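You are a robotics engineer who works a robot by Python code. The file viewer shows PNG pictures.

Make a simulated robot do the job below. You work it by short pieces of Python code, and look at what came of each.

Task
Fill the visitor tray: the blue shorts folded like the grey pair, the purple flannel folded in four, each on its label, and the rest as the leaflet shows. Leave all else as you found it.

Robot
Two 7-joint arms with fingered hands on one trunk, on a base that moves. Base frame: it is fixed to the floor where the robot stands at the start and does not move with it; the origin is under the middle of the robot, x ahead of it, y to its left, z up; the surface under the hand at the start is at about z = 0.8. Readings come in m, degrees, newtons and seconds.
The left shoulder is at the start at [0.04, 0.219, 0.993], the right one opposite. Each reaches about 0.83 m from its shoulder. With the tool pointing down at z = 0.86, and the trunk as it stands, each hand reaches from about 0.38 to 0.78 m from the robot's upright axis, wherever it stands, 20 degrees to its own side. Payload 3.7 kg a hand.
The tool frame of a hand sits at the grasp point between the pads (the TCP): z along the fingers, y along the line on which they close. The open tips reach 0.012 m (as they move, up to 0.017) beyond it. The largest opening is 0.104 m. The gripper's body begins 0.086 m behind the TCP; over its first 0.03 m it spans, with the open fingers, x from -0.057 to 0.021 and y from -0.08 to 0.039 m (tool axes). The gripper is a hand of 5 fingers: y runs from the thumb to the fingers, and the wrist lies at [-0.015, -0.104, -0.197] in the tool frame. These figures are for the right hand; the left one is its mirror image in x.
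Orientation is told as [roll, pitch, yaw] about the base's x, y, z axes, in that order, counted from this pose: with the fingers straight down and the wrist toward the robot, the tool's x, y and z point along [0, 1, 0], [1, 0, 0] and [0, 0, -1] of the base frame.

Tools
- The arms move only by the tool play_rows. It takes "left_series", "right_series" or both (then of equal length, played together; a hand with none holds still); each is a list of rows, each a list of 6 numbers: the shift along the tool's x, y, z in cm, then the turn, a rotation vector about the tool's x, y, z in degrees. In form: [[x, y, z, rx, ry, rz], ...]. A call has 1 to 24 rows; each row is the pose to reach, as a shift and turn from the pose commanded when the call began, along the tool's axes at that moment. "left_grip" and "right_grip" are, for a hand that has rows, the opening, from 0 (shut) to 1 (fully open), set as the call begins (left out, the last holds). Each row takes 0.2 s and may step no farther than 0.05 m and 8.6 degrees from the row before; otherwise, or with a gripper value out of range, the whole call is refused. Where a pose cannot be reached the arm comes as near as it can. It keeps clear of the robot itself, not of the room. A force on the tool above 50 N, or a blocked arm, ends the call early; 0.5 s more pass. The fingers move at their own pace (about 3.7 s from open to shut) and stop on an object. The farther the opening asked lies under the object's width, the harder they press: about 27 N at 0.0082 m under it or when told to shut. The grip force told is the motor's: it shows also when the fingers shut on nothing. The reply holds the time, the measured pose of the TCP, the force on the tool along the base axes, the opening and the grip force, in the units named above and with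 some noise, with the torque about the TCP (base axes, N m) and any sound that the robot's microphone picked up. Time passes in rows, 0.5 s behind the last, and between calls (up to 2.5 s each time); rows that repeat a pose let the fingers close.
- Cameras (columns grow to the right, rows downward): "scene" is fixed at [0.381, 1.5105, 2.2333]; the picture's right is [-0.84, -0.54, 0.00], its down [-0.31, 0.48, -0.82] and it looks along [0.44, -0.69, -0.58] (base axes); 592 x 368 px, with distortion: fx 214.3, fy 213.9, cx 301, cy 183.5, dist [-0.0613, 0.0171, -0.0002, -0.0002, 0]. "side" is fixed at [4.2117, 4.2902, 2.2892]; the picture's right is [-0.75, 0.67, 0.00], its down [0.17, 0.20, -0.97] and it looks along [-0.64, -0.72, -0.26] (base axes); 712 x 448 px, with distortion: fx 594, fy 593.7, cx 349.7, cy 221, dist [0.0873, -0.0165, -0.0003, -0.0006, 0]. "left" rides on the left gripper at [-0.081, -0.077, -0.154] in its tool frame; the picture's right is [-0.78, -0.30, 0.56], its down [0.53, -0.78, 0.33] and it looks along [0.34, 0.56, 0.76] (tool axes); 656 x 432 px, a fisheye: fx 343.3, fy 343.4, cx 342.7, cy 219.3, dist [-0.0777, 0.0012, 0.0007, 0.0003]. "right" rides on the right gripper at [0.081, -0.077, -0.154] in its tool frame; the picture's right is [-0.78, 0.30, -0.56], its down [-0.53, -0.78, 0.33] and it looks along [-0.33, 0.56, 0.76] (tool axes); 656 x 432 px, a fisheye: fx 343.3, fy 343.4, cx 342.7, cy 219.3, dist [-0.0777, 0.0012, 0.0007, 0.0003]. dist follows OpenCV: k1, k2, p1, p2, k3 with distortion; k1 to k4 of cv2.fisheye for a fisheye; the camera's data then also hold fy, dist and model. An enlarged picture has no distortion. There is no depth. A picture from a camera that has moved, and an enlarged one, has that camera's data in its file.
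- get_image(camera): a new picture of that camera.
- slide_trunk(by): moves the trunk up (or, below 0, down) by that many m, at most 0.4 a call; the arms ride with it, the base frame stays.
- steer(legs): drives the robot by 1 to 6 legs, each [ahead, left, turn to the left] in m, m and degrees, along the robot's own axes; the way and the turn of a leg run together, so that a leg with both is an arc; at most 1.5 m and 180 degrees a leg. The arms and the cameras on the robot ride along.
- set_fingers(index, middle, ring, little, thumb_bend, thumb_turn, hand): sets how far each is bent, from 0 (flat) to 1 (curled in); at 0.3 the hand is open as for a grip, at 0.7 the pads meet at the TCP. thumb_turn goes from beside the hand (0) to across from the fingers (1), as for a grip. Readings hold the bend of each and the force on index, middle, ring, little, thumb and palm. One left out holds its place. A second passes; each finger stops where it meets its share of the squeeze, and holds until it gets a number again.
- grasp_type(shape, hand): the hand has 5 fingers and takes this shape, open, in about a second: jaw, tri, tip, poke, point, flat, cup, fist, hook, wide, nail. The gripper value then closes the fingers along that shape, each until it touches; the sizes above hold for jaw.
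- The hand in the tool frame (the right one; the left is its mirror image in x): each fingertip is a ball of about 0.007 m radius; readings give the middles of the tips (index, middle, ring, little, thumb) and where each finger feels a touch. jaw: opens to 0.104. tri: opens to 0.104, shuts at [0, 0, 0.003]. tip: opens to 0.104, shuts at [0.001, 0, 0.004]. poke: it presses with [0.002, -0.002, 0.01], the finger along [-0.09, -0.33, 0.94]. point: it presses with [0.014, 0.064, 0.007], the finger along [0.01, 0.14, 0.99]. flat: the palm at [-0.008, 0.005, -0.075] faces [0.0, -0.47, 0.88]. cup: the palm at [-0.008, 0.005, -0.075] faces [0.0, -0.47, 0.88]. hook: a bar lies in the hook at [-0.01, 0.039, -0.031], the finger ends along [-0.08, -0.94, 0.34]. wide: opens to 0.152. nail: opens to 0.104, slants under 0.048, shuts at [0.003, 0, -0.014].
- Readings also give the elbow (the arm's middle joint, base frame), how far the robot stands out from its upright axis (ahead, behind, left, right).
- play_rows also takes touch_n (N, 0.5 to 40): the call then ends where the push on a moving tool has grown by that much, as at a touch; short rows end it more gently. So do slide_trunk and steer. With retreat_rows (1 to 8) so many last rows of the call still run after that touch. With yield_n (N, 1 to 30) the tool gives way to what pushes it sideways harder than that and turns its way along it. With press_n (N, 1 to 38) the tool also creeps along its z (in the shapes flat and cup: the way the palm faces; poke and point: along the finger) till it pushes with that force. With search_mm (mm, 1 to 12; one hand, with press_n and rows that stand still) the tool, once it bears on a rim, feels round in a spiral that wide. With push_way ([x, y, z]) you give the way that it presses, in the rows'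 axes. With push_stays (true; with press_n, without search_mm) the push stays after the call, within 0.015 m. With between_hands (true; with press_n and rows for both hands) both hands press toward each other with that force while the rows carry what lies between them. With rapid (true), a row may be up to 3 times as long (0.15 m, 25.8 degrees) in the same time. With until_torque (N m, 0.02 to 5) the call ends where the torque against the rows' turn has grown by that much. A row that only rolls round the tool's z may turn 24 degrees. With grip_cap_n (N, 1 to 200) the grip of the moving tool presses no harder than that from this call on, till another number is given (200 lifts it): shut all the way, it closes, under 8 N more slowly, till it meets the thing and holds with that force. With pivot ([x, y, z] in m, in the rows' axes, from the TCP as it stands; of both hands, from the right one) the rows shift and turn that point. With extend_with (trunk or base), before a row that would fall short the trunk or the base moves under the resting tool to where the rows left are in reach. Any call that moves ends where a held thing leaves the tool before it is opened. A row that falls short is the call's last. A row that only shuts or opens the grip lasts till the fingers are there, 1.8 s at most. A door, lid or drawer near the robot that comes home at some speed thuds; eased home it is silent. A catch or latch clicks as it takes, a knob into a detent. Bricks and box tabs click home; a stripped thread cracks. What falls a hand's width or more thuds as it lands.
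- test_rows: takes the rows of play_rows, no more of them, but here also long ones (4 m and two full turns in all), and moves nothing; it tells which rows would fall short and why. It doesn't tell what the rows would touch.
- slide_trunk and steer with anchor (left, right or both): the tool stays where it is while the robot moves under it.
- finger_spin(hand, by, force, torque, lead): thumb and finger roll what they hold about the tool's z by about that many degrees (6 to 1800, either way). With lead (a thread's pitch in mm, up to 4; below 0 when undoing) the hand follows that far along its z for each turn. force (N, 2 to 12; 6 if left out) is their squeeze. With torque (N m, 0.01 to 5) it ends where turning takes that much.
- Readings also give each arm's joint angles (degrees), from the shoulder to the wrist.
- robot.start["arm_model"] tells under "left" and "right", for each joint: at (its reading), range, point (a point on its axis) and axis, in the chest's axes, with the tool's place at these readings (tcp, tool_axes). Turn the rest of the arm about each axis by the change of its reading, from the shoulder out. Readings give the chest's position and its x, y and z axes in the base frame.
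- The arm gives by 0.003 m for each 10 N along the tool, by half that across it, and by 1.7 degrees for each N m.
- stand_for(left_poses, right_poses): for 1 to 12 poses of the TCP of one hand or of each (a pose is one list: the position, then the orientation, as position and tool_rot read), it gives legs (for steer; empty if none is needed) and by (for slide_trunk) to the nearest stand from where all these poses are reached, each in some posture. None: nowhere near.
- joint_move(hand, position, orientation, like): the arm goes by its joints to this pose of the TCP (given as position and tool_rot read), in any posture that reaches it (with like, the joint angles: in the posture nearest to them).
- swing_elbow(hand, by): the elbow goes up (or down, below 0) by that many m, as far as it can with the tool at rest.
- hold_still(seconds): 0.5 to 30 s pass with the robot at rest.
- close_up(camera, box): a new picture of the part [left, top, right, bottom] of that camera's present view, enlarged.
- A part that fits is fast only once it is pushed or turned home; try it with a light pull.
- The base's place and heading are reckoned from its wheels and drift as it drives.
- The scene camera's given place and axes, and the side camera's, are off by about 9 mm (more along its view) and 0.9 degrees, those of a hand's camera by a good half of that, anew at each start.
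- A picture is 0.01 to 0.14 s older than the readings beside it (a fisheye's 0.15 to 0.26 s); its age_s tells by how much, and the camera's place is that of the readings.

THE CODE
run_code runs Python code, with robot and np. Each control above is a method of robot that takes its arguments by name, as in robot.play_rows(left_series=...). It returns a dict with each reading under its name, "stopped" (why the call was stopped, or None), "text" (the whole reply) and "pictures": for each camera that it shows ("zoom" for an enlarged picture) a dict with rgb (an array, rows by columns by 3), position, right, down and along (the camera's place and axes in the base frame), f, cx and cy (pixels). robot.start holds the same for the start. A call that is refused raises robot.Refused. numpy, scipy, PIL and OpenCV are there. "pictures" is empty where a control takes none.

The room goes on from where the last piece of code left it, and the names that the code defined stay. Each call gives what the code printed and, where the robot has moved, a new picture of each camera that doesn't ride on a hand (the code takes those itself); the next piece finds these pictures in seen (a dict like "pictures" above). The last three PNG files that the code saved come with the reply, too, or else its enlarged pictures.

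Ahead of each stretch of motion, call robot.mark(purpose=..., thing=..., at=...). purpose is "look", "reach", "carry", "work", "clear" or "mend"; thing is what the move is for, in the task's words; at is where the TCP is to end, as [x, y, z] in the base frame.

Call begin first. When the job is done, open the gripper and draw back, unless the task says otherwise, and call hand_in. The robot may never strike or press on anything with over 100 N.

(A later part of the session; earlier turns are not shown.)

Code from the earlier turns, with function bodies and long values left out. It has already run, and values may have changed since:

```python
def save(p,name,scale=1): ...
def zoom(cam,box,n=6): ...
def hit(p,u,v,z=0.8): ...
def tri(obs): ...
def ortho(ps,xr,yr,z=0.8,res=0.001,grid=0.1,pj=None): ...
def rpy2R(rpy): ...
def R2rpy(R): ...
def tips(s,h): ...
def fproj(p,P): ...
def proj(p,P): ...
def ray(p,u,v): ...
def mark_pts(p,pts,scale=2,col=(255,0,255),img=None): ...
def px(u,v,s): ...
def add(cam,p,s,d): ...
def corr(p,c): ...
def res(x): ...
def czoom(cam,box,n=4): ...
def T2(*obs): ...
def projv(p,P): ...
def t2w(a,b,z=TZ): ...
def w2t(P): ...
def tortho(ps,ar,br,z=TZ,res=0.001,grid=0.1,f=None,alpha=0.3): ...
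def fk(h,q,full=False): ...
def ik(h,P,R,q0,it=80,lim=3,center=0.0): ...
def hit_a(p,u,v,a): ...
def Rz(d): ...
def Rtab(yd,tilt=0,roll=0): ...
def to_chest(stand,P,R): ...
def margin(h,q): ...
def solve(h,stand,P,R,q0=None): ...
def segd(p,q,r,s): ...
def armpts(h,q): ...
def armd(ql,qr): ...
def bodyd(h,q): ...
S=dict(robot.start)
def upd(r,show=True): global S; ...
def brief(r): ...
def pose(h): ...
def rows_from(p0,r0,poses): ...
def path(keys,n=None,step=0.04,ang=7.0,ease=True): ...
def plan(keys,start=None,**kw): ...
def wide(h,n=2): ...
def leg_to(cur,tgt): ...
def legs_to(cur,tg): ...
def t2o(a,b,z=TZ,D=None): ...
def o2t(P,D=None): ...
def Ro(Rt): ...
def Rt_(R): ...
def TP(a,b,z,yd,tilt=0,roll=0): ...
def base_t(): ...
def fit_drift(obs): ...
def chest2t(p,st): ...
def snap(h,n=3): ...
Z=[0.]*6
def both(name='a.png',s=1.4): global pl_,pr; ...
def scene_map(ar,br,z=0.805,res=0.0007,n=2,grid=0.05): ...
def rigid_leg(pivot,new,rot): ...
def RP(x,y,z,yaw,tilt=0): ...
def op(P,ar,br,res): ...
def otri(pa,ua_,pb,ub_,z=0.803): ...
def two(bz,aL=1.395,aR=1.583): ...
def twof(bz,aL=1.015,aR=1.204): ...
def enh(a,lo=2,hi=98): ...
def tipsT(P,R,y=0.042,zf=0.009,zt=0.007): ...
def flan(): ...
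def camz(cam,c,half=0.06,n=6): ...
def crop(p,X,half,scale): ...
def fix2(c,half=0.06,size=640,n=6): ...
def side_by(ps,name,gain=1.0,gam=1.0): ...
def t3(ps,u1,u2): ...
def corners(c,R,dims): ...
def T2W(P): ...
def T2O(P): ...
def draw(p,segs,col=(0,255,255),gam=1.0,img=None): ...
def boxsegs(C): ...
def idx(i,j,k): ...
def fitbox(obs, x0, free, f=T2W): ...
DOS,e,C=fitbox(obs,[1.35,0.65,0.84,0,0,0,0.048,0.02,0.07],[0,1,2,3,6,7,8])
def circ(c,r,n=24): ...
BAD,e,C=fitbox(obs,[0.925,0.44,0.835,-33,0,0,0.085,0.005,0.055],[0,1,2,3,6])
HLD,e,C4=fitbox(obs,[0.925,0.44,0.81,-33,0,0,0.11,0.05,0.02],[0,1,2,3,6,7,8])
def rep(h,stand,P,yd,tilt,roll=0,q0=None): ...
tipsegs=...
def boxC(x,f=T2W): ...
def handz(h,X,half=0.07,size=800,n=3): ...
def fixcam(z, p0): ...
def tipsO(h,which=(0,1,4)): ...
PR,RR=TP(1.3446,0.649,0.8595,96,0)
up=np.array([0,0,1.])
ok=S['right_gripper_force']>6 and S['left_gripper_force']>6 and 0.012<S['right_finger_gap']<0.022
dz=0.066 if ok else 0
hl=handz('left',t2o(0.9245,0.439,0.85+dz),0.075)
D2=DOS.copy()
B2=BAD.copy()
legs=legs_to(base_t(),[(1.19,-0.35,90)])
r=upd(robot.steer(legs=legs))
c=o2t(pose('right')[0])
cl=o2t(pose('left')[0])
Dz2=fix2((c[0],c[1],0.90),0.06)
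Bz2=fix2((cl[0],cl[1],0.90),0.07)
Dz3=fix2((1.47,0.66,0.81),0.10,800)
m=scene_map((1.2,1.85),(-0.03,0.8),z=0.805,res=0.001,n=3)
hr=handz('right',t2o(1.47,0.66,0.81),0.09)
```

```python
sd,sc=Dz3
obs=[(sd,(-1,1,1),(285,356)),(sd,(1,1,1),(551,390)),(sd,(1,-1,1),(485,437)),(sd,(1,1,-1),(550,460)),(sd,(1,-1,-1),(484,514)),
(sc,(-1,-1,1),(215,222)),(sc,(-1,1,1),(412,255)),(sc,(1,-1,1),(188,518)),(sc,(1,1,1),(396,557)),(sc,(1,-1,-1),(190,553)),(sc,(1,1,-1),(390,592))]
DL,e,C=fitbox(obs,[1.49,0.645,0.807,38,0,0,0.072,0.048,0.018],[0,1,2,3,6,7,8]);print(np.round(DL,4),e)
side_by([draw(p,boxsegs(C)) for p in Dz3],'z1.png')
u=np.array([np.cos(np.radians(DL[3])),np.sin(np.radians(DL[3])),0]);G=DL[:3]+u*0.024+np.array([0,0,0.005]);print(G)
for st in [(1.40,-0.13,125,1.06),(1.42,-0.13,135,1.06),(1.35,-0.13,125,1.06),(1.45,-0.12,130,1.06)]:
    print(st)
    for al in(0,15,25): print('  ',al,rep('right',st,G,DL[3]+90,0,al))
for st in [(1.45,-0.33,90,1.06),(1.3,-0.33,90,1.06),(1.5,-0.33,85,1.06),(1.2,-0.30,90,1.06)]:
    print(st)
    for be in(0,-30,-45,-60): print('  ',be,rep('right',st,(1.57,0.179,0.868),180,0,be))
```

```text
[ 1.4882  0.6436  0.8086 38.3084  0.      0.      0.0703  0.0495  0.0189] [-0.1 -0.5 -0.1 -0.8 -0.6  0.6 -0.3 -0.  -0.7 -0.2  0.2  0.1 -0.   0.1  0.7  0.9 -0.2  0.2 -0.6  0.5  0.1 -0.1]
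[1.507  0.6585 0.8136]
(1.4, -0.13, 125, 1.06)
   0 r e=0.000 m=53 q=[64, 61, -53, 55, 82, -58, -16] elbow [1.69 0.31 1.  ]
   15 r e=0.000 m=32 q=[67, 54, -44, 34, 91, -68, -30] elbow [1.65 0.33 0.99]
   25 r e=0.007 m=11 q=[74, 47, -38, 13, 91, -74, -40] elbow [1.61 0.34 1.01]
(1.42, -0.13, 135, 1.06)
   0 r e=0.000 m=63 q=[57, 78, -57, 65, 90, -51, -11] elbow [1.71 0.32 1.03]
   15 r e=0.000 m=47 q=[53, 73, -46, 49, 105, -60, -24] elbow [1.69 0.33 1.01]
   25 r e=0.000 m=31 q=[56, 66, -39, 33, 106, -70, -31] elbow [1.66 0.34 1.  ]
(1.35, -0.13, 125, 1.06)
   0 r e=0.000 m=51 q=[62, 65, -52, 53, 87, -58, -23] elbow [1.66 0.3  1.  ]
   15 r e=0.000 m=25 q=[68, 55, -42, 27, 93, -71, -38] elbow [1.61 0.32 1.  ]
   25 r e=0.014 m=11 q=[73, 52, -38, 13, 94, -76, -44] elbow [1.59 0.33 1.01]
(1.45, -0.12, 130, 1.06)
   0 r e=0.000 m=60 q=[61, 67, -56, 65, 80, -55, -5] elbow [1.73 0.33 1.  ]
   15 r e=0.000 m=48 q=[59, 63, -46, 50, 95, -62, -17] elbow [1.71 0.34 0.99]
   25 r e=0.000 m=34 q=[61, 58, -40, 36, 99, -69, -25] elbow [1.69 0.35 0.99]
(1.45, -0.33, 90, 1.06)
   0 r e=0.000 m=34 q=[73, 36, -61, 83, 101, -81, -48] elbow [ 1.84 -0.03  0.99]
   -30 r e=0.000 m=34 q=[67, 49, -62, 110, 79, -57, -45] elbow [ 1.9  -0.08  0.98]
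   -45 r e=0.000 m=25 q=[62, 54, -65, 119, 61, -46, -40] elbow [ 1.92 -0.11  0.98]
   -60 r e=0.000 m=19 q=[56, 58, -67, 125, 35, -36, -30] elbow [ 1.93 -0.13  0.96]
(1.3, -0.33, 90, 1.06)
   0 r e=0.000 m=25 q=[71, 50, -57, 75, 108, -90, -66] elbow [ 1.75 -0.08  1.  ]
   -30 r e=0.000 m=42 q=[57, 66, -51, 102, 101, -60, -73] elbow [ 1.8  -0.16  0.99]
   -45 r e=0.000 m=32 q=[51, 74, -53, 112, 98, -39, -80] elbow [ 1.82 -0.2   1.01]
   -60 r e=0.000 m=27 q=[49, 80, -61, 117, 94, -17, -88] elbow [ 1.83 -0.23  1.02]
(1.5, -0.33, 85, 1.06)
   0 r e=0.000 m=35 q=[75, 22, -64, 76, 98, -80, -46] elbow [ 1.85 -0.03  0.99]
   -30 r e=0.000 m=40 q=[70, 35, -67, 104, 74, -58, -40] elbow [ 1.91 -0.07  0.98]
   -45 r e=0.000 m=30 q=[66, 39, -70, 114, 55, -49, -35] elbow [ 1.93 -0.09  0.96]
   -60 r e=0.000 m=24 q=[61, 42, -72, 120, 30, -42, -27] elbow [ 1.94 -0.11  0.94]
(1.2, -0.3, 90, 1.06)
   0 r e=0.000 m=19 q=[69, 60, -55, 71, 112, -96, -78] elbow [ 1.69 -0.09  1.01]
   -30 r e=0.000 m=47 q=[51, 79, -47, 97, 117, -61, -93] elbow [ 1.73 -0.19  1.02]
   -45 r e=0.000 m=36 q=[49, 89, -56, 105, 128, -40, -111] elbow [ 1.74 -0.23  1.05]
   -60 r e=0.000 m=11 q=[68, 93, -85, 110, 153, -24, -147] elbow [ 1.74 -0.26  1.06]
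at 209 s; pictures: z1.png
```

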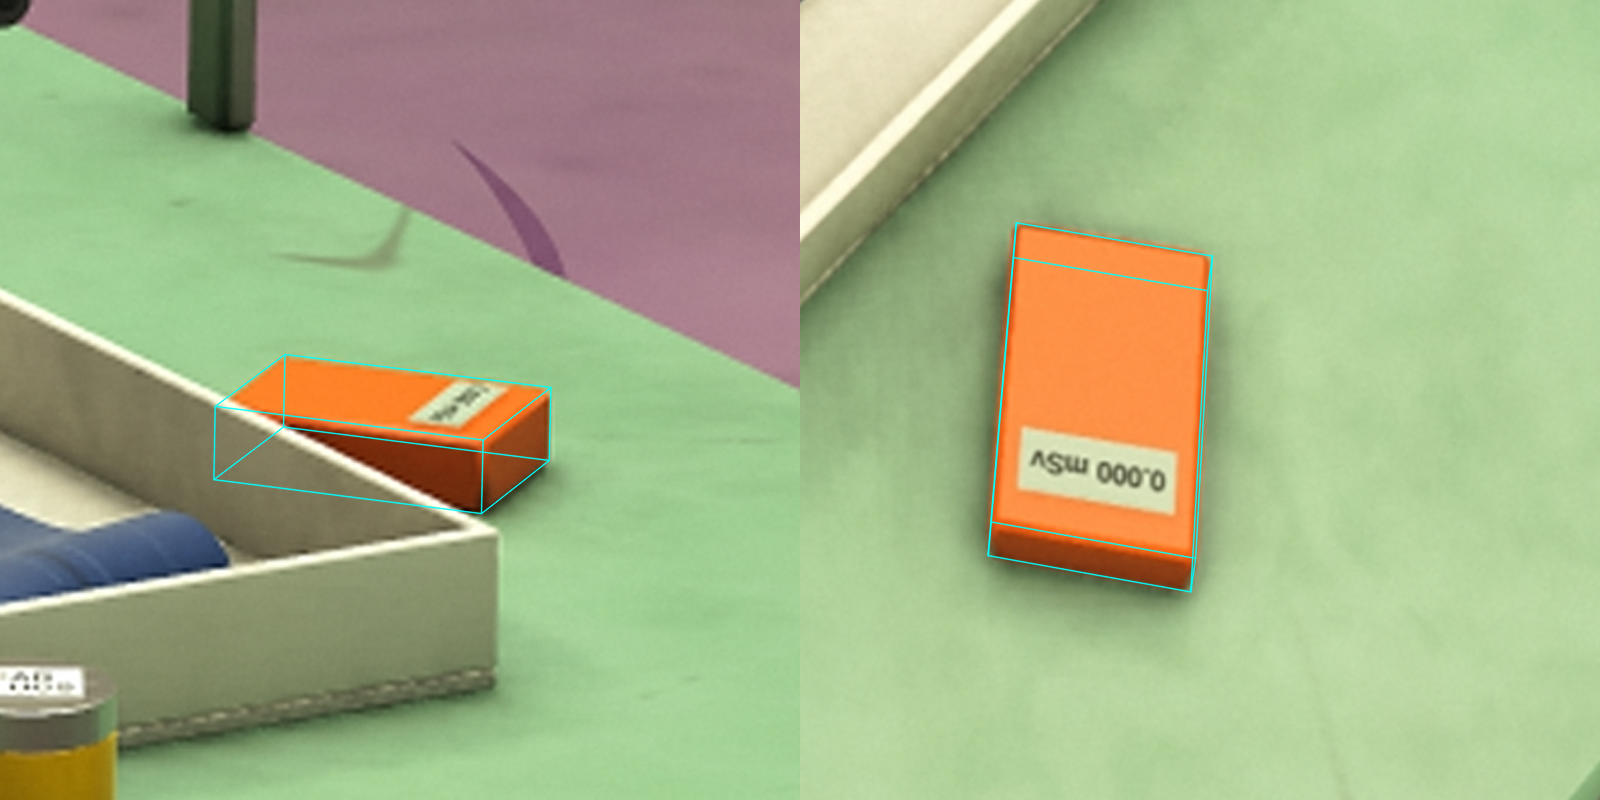

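```python
legs=legs_to(base_t(),[(1.45,-0.125,131)]);print(legs)
robot.mark(purpose='mend',thing='dosimeter',at=[float(v) for v in t2o(*G)])
r=upd(robot.grasp_type(shape='tip',hand='right'),False)
r=upd(robot.steer(legs=legs,anchor='right'))
print(base_t(),o2t(pose('right')[0]),o2t(pose('left')[0]),S['right_fingertips'])
c=o2t(pose('right')[0])
Dz2=fix2((c[0],c[1],0.95),0.09);side_by([draw(p,tipsegs('right',which=(0,4)),gam=0.7) for p in Dz2],'z1.png')
both('a.png')
```

```text
[[-0.024323503851260114, -0.30569132532161225, 32.83557230726194]]
t 217.6 stopped: None base [1.3271, 0.7058, -156.0] chest z 1.0648
  left [0.8026, 0.4011, 0.9259] [0.0, -0.1, 154.6] F [-0.2, 0.0, -0.3] gap 0.0022 gf 12.5 [6.3, 5.5, 0.0, 0.0, 11.7, 0.1] q [93.6, 28.1, -84.6, 73.9, 93.4, -60.5, -3.9]
  right [0.7161, 0.9089, 0.9268] [0.2, -0.1, 161.8] F [0.0, 0.3, -0.3] gap 0.1021 gf 0.0 [0.0, 0.0, 0.1, 0.0, 0.0, 0.0] q [59.4, 70.0, -41.0, 109.9, 50.3, -99.9, 66.7]
[  1.4534  -0.1238 130.4644] [1.475  0.5197 0.9268] [1.0126 0.2928 0.9259] [[-0.0001, 0.0581, 0.0022], [-0.0086, -0.0038, -0.047], [-0.0241, -0.0078, -0.0556], [-0.0357, -0.0081, -0.0614], [-0.0003, -0.0587, 0.0022]]
at 218 s; pictures: scene, side, z1.png, a.png
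```

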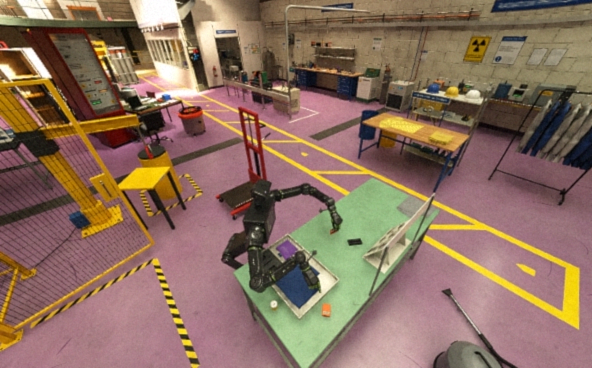

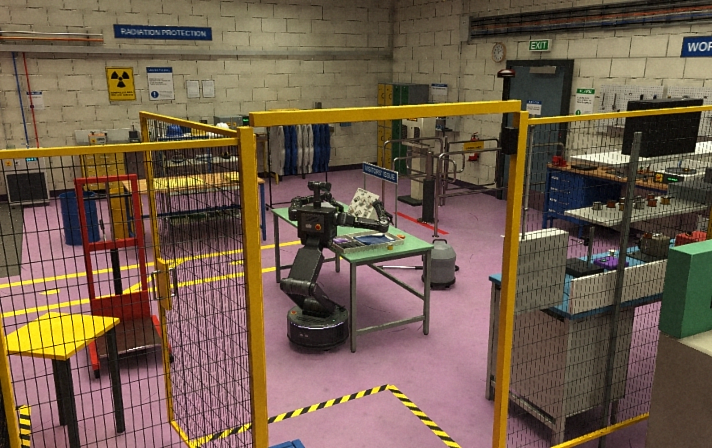

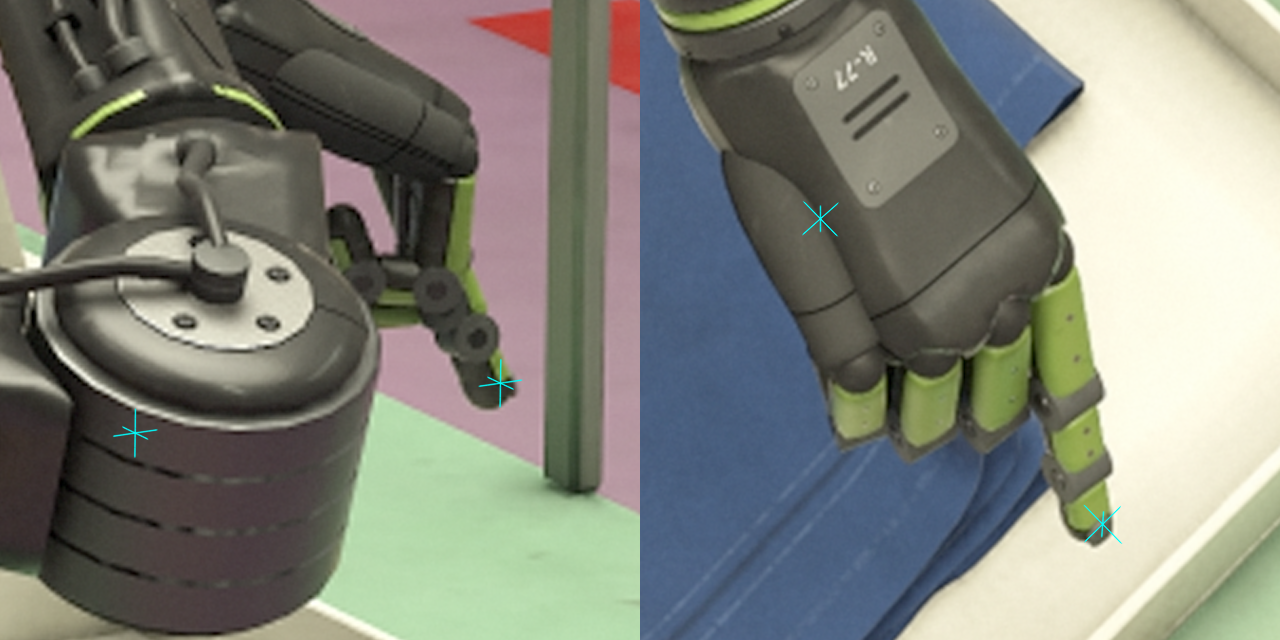

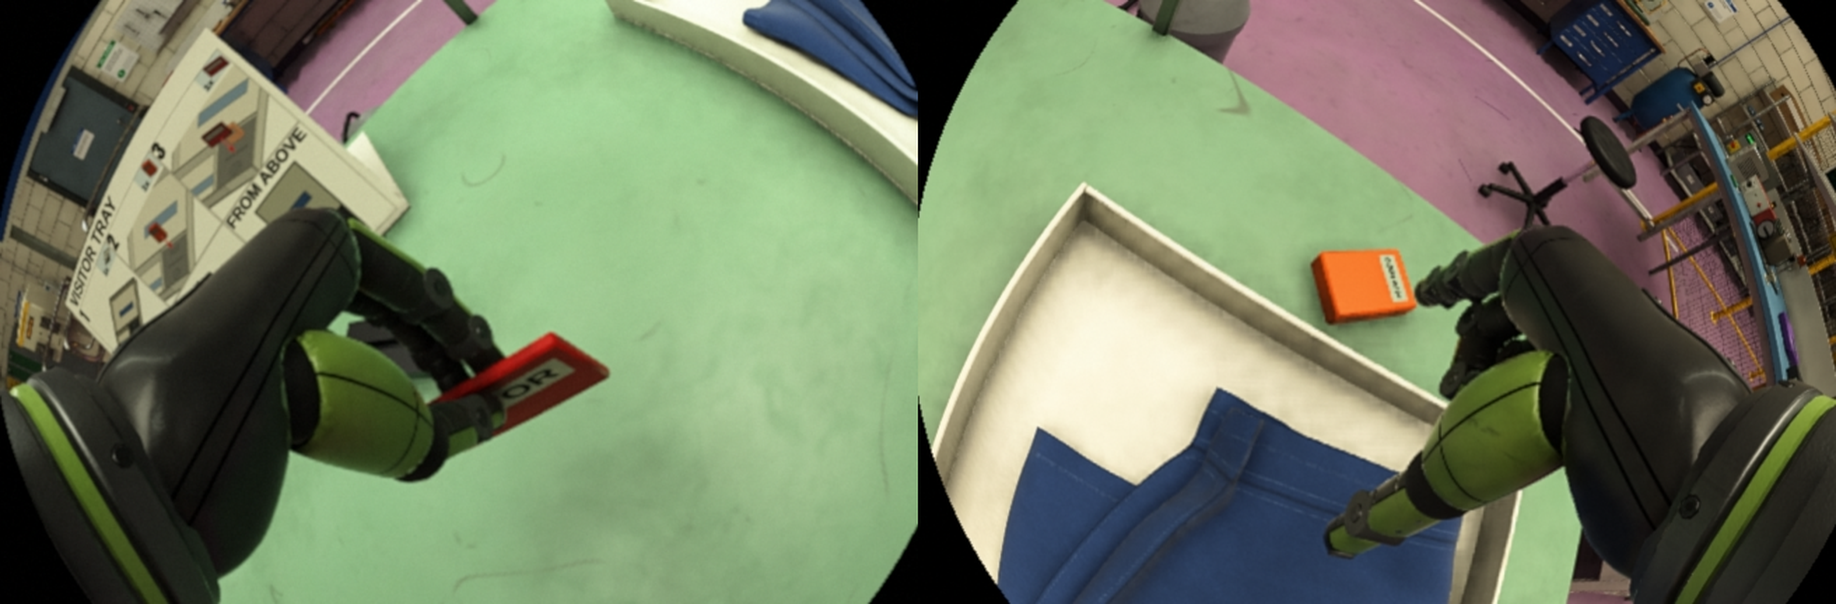

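```python
print(o2t(np.array(S['right_elbow'])))
G=DL[:3]+u*0.023
def pinch(P,yd,roll,tilt=0,off=(0,0,0.003)):
    p,R=TP(*P,yd,tilt,roll);return p-R@np.array(off),R
YD=DL[3]+90
keys=[pinch((1.497,0.61,0.91),112,14),pinch(G+[0,0,0.04],YD,27)]
kw=plan({'right':keys},step=0.03,ang=6.5);print(len(kw['right_series']))
t=robot.test_rows(**kw)['text'];print(t[:200])
if t.startswith('every row'):
    robot.mark(purpose='mend',thing='dosimeter',at=[float(v) for v in pinch(G,YD,27)[0]])
    r=upd(robot.play_rows(**kw,right_grip=0.68))
    print(o2t(np.array(S['right_elbow'])),S['right_fingertips'])
    Dz2=fix2(G+[0,0,0.02],0.07);side_by([draw(p,tipsegs('right',which=(0,4))+boxsegs(boxC(DL)),gam=0.7) for p in Dz2],'z1.png')
    hr=handz('right',t2o(*(G+[0,0,0.015])),0.075);save(draw(hr,boxsegs(boxC(DL,T2O))+tipsO('right',(0,4)),gam=0.7),'z2.png')
```

```text
[1.7459 0.3236 1.0171]
9
every row is in reach
right fingertips at the last pose, as now bent (base frame): [[0.538, 0.957, 0.85], [0.585, 1.008, 0.89], [0.581, 1.026, 0.89], [0.578, 1.039, 0.891], [0.647, 1.0, 0.85]]
t 220.0 stopped: None base [1.3271, 0.7058, -156.0] chest z 1.0648
  left [0.8027, 0.4011, 0.926] [0.0, -0.1, 154.6] F [-0.1, 0.1, -0.1] gap 0.0022 gf 12.1 [6.3, 5.4, 0.0, 0.0, 11.5, 0.1] q [93.6, 28.3, -84.6, 74.1, 93.4, -60.5, -3.8]
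  right [0.5912, 0.9793, 0.8521] [27.3, -0.1, -158.1] F [-0.2, 0.2, -0.4] gap 0.0678 gf 0.1 [0.0, 0.0, 0.0, 0.0, 0.0, 0.0] q [63.6, 56.4, -30.6, 34.2, 91.1, -75.7, -23.7]
   ["right joints allow a turn about the tool's z of: [90.0, -10.0]"]
[1.6794 0.3477 0.999 ] [[-0.0004, 0.0419, 0.004], [-0.0086, -0.0038, -0.047], [-0.0249, -0.0071, -0.0552], [-0.0362, -0.0093, -0.0618], [-0.0008, -0.0424, 0.0035]]
at 220 s; pictures: scene, side, z1.png, z2.png
```

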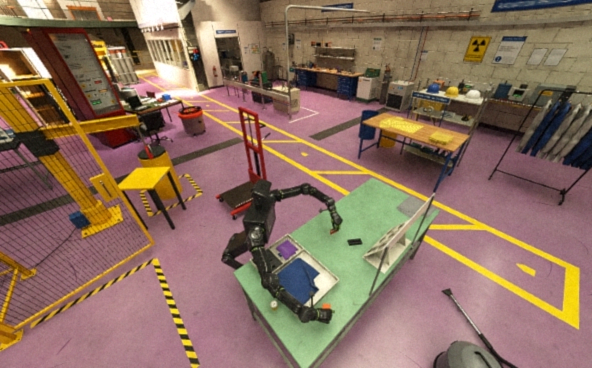

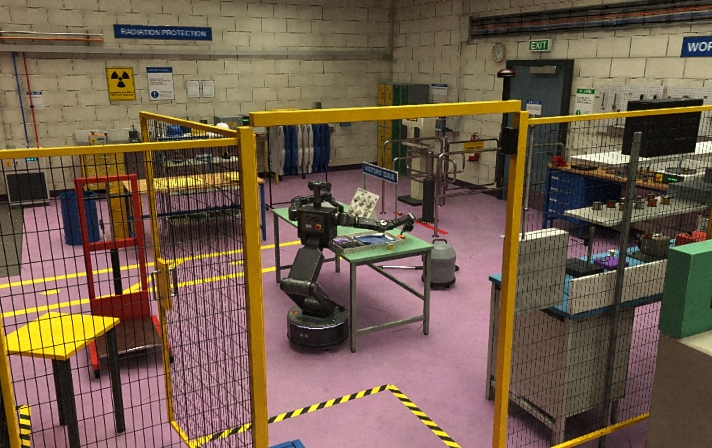

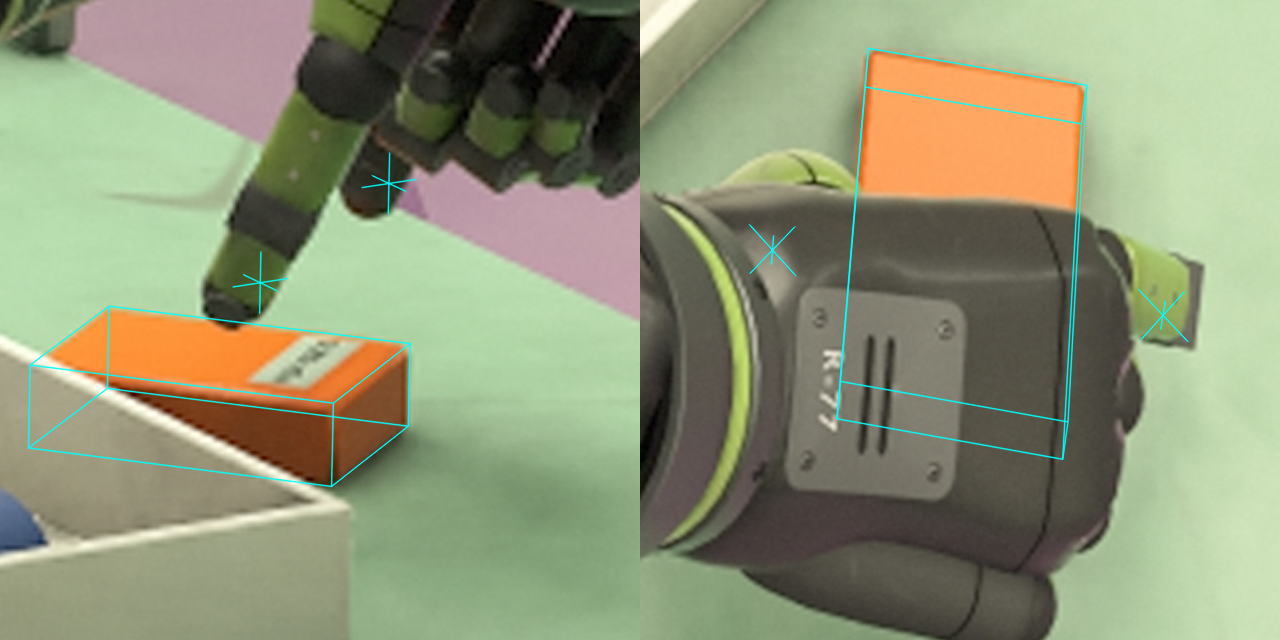

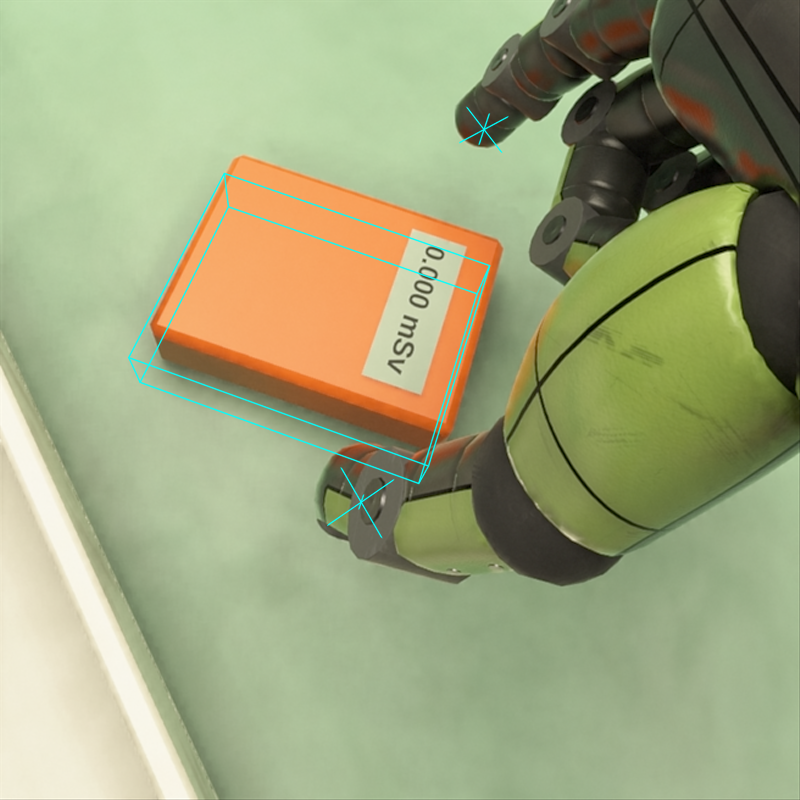

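```python
OFF=np.array([-0.001,0.005,0.0013]);YD=DL[3]+91
for al in(35,32,29):
    keys=[pinch(G+OFF+[0,0,0.02],YD,al-2),pinch(G+OFF+[0,0,0.0005],YD,al)]
    kw=plan({'right':keys},step=0.014,ang=4)
    t=robot.test_rows(**kw)['text'];print(al,len(kw['right_series']),t[:200])
    if t.startswith('every row'): break
AL=al
if t.startswith('every row'):
    robot.mark(purpose='mend',thing='dosimeter',at=[float(v) for v in keys[-1][0]])
    r=upd(robot.play_rows(**kw,right_grip=0.62))
    print(o2t(np.array(S['right_elbow'])),S['right_fingertips'])
    Dz2=fix2(G+[0,0,0.01],0.07);side_by([draw(p,tipsegs('right',-OFF,which=(0,4))+boxsegs(boxC(DL)),gam=0.7) for p in Dz2],'z1.png')
    D3=DL.copy();D3[:3]+=OFF
    hr=handz('right',t2o(*(G+[0,0,0.005])),0.075);save(draw(hr,boxsegs(boxC(D3,T2O))+tipsO('right',(0,4)),gam=0.7),'z2.png')
```

```text
35 5 right hand would fall short: row 3, 4, 5 (row 3: the arm is stretched; short by 0.01 m and 2.0 degrees; no clear posture reaches the last pose from here; it does with the base 0.1 m ahead and 0.0 to t
32 5 right hand would fall short: row 4, 5 (row 4: the arm is stretched; short by 0.008 m and 1.0 degrees; the last pose is in reach with the trunk moved by -0.05 m; with extend_with the robot looks for a 
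29 5 every row is in reach
right fingertips at the last pose, as now bent (base frame): [[0.549, 0.962, 0.809], [0.579, 1.01, 0.85], [0.575, 1.027, 0.849], [0.571, 1.041, 0.849], [0.627, 0.995, 0.81]]
t 221.5 stopped: None base [1.3271, 0.7058, -156.0] chest z 1.0648
  left [0.8025, 0.4011, 0.9259] [0.0, -0.1, 154.6] F [-0.2, -0.1, -0.3] gap 0.0022 gf 11.9 [6.4, 4.9, 0.0, 0.1, 11.3, 0.0] q [93.6, 28.2, -84.6, 74.1, 93.4, -60.5, -3.8]
  right [0.5865, 0.9804, 0.8127] [28.6, 0.3, -157.4] F [-0.2, -0.2, 0.1] gap 0.064 gf 0.0 [0.1, 0.1, 0.1, 0.1, 0.1, 0.0] q [68.7, 50.3, -30.7, 17.0, 89.8, -75.4, -35.4]
   ["right joints allow a turn about the tool's z of: [90.0, 0.0]"]
[1.6444 0.3563 1.005 ] [[0.0003, 0.0391, 0.0041], [-0.0086, -0.0038, -0.047], [-0.0249, -0.0071, -0.0552], [-0.0362, -0.0093, -0.0618], [0.0001, -0.0401, 0.0032]]
at 221 s; pictures: scene, side, z1.png, z2.png
```

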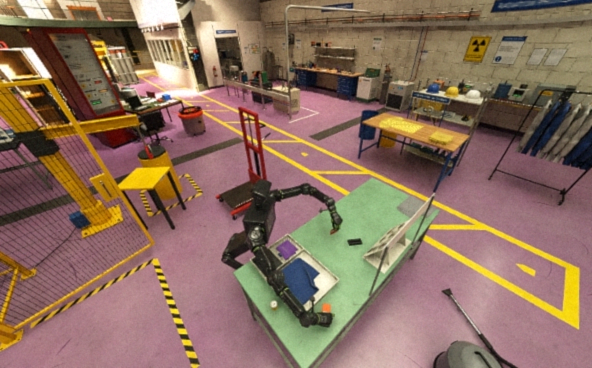

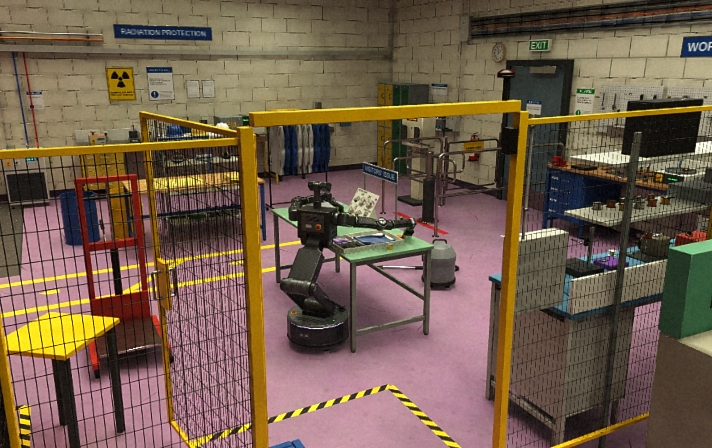

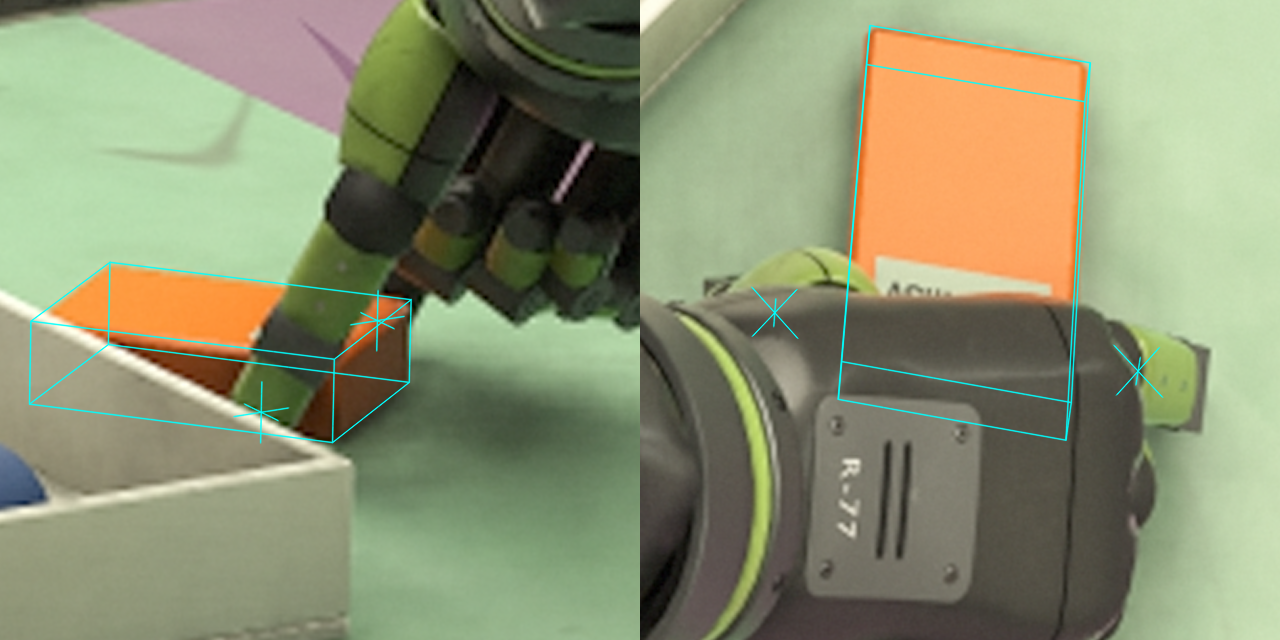

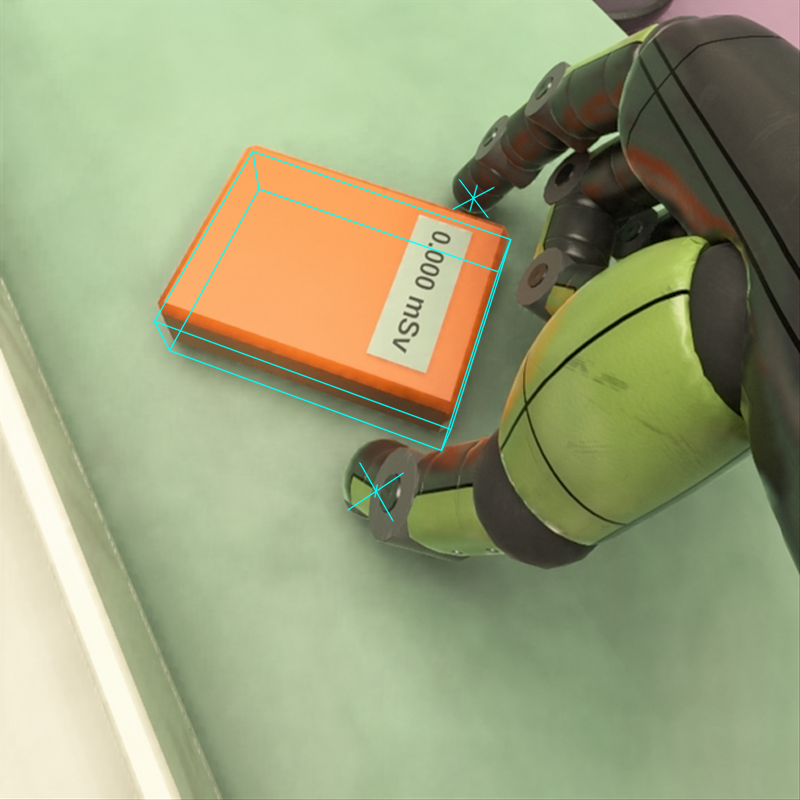

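```python
robot.mark(purpose='mend',thing='dosimeter',at=[float(v) for v in pose('right')[0]+[0,0,0.04]])
r=upd(robot.play_rows(right_series=[Z],right_grip=0,grip_cap_n=2.5))
print(S['right_finger forces'],S.get('right_touch'))
if S['right_gripper_force']<1.5:
    r=upd(robot.play_rows(right_series=[Z]));print(S['right_finger forces'],S.get('right_touch'))
p,R=pose('right');uo=t2o(*(G+u))-t2o(*G)
def arc(th):
    t=np.radians(th);return uo*(0.058*np.cos(t)-0.0095*np.sin(t)-0.058)+up*(0.058*np.sin(t)+0.0095*np.cos(t)-0.0095)
if 0.04<S['right_finger_gap']<0.052 and S['right_gripper_force']>1.5:
    rows=rows_from(p,R,[(p+arc(th),R) for th in(3,9,17,26,35,43,48)])
    r=upd(robot.play_rows(right_series=rows));print(S['right_finger forces'],S.get('right_touch'))
Dz2=fix2(DL[:3]+[0,0,0.025],0.07);side_by([draw(p,boxsegs(boxC(DL)),gam=0.7) for p in Dz2],'z1.png')
hr=handz('right',pose('right')[0]+[0,0,-0.01],0.075);save(draw(hr,[],gam=0.7),'z2.png')
```

```text
t 223.4 stopped: None base [1.3271, 0.7058, -156.0] chest z 1.0648
  left [0.8025, 0.4011, 0.9259] [0.0, -0.1, 154.6] F [-0.3, 0.1, -0.3] gap 0.0022 gf 11.7 [6.3, 5.0, 0.0, 0.0, 11.5, 0.0] q [93.6, 28.2, -84.6, 74.0, 93.4, -60.5, -3.8]
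  right [0.5875, 0.9799, 0.8128] [28.6, 0.4, -157.4] F [-0.1, -0.1, -0.1] gap 0.0459 gf 2.3 [2.6, 0.0, 0.1, 0.0, 2.5, 0.1] q [67.1, 51.0, -30.4, 19.5, 90.2, -75.2, -34.0]
   ["right joints allow a turn about the tool's z of: [90.0, 0.0]"]
[2.6, 0.0, 0.1, 0.0, 2.5, 0.1] [[0.0003, 0.0236, 0.0033], None, None, None, [0.0, -0.0259, 0.0029]]
t 225.3 stopped: None base [1.3271, 0.7058, -156.0] chest z 1.0648
  left [0.8025, 0.4011, 0.9259] [0.0, -0.1, 154.6] F [-0.2, 0.0, -0.2] gap 0.0022 gf 12.0 [6.4, 5.1, 0.0, 0.1, 11.5, 0.0] q [93.6, 28.2, -84.6, 74.0, 93.4, -60.5, -3.8]
  right [0.5975, 0.9557, 0.853] [28.6, 0.0, -157.4] F [-0.7, 0.2, -0.6] gap 0.0459 gf 2.6 [2.4, 0.1, 0.1, 0.0, 2.3, 0.0] q [59.4, 56.8, -28.3, 41.3, 91.6, -75.0, -18.7]
   ["right joints allow a turn about the tool's z of: [100.0, -10.0]"]
[2.4, 0.1, 0.1, 0.0, 2.3, 0.0] [[-0.0001, 0.0238, 0.0041], None, None, None, [0.001, -0.0264, 0.003]]
at 225 s; pictures: scene, side, z1.png, z2.png
```

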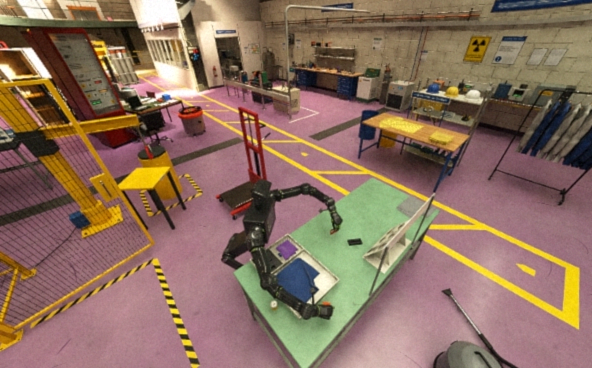

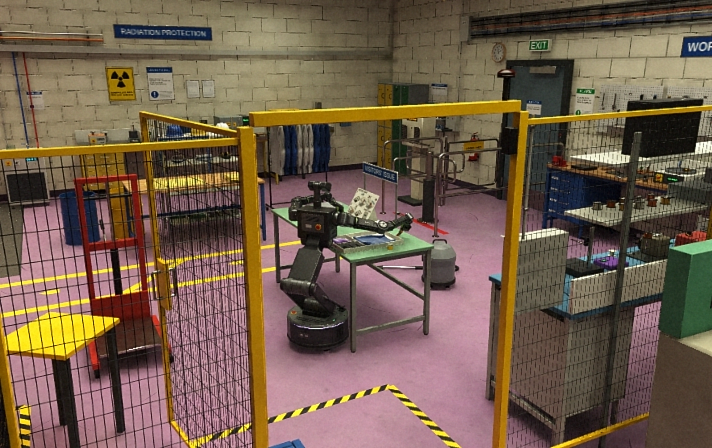

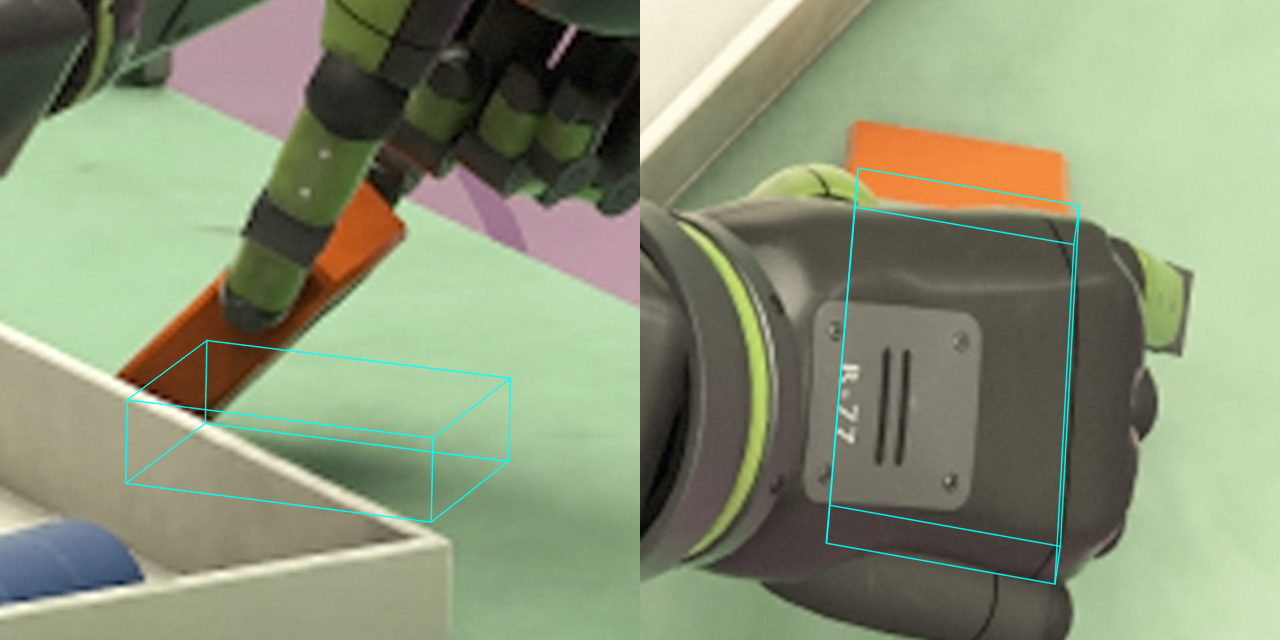

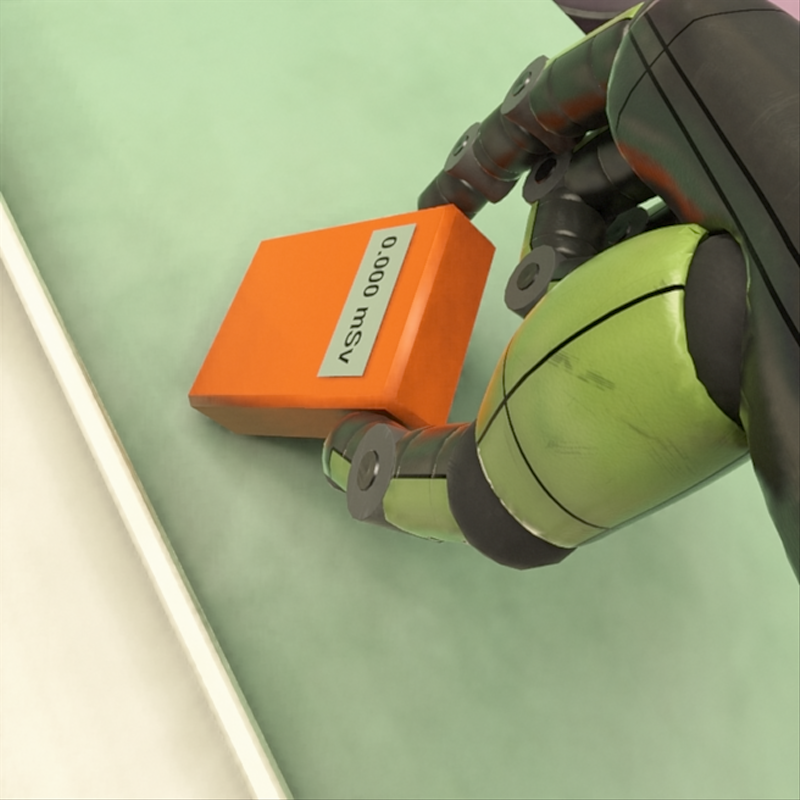

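```python
bt=base_t();now=(*bt,1.065);qr=S['right_joint angles'];ql=S['left_joint angles']
D=(1.49,-0.29,91,1.065)
for P,yd in[((1.54,0.39,0.965),145),((1.54,0.41,0.965),145),((1.52,0.40,0.965),150),((1.55,0.40,0.965),135)]:
    print(P,yd);print('  ',rep('right',now,P,yd,0,-15,qr));print('  ',rep('right',D,P,yd,0,-15,qr))
print(rep('left',now,(1.18,0.22,0.935),88,0,0,ql));print(rep('left',D,(1.18,0.22,0.935),88,0,0,ql))
print(rep('right',D,(1.57,0.179,0.868),180,0,-15));print(rep('left',D,(1.57,0.122,0.86),90,0));print(rep('right',D,(1.717,0.404,0.835),110,0));print(rep('right',D,(1.57,0.064,0.84),165,0))
D3=np.array([0,0,0,0,0,0,0,0,0.])
sd,sc=Dz2
# angle of the dosimeter from its lower near edge in the side view
A=[]
for uv in[(213,420),(335,298)]:
    d=ray(sd,*uv);o=sd['position'];w_=t2w(*(DL[:3]+np.array([-u[1],u[0],0])))-t2w(*DL[:3]);c=t2w(*DL[:3])-0.0245*w_
    A.append(w2t(o+d*((c-o)@w_)/(d@w_)))
print(A,np.degrees(np.arctan2((A[1]-A[0])[2],(A[1]-A[0])@u)))
```

```text
(1.54, 0.39, 0.965) 145
   r e=0.000 m=8 q=[47, 116, -35, 136, 88, -55, 16] elbow [1.87 0.17 1.17]
   r e=0.000 m=35 q=[87, 12, -58, 53, 67, -72, -24] elbow [1.75 0.07 1.06]
(1.54, 0.41, 0.965) 145
   r e=0.000 m=12 q=[45, 114, -34, 132, 88, -55, 14] elbow [1.87 0.19 1.16]
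   r e=0.000 m=31 q=[88, 8, -56, 42, 67, -71, -30] elbow [1.73 0.07 1.07]
(1.52, 0.4, 0.965) 150
   r e=0.000 m=11 q=[42, 112, -30, 133, 89, -55, 12] elbow [1.86 0.2  1.16]
   r e=0.000 m=30 q=[88, 7, -56, 43, 69, -71, -33] elbow [1.72 0.07 1.07]
(1.55, 0.4, 0.965) 135
   r e=0.000 m=8 q=[43, 116, -32, 136, 82, -59, 29] elbow [1.87 0.18 1.17]
   r e=0.000 m=34 q=[87, 11, -60, 52, 61, -72, -13] elbow [1.75 0.07 1.06]
l e=0.000 m=31 q=[94, 29, -81, 113, 72, -71, 45] elbow [ 0.97 -0.1   1.09]
l e=0.000 m=36 q=[88, 66, -75, 108, 70, -74, 40] elbow [ 0.99 -0.11  1.07]
r e=0.000 m=36 q=[70, 44, -64, 108, 87, -66, -35] elbow [ 1.91 -0.01  0.99]
l e=0.000 m=20 q=[92, 4, -93, 108, 55, -95, 103] elbow [1.27 0.06 1.07]
r e=0.000 m=52 q=[75, 30, -62, 54, 67, -61, 0] elbow [1.85 0.03 1.  ]
r e=0.000 m=15 q=[65, 52, -68, 129, 81, -64, -2] elbow [ 1.95 -0.05  0.98]
[array([1.4912, 0.6148, 0.816 ]), array([1.5127, 0.6318, 0.8469])] 48.40668296389352
at 225 s; pictures: none, as the robot has not moved
```

```python
p,R=pose('right');c=o2t(p)
BE=-13.4
kr=[(p+0.002*up,R),TP(c[0]-0.006,c[1]-0.005,c[2]+0.035,YD,0,16),TP(1.488,0.615,0.945,YD+1,0,-2),TP(1.505,0.53,0.968,134,0,BE),TP(1.53,0.425,0.965,140,0,BE)]
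kl=[TP(1.17,0.22,0.94,88,0)]
kw=plan({'right':kr,'left':kl},step=0.026,ang=5.5)
kw['right_series']=[Z]+kw['right_series'];kw['left_series']=[Z]+kw['left_series']
print(len(kw['right_series']))
t=robot.test_rows(**kw)['text'];print(t[:300])
if t.startswith('every row'):
    robot.mark(purpose='carry',thing='dosimeter',at=[float(v) for v in kr[-1][0]])
    r=upd(robot.play_rows(**kw,right_grip=0,grip_cap_n=17))
    print(S['right_finger forces'],S.get('right_touch'),o2t(np.array(S['right_elbow'])))
    c=o2t(pose('right')[0])
    Dz2=fix2(c-[0,0,0.025],0.07);side_by([draw(p,[],gam=0.7) for p in Dz2],'z1.png')
    both('a.png')
```

```text
16
every row is in reach
left fingertips at the last pose, as now bent (base frame): [[0.914, 0.541, 0.936], [0.908, 0.526, 0.937], [0.913, 0.506, 1.006], [0.91, 0.495, 1.011], [0.926, 0.528, 0.937]]
right fingertips at the last pose, as now bent (base frame): [[0.797, 0.92, 0.961], [0.827, 0.935, 1.01
t 229.7 stopped: None base [1.3271, 0.7058, -156.0] chest z 1.0649
  left [0.9175, 0.5312, 0.94] [-0.1, 0.1, 161.2] F [0.1, 0.3, 0.0] gap 0.0014 gf 16.7 [7.9, 7.8, 0.1, 0.1, 15.9, 0.0] q [100.6, 30.6, -88.2, 112.1, 76.5, -65.0, 44.1]
  right [0.8219, 0.9357, 0.9657] [-13.3, 0.0, -146.2] F [-0.4, -0.3, -1.4] gap 0.0418 gf 16.7 [16.0, 0.0, 0.0, 0.1, 15.9, 0.1] q [60.1, 101.4, -42.2, 128.6, 81.6, -70.0, 18.9]
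   ["left joints allow a turn about the tool's z of: [180.0, -160.0]", "right joints allow a turn about the tool's z of: [50.0, -100.0]"]
[16.0, 0.0, 0.0, 0.1, 15.9, 0.1] [[0.0003, 0.0246, 0.0045], None, None, None, [-0.0007, -0.0249, 0.0032]] [1.8564 0.2248 1.1029]
at 230 s; pictures: scene, side, z1.png, a.png
```

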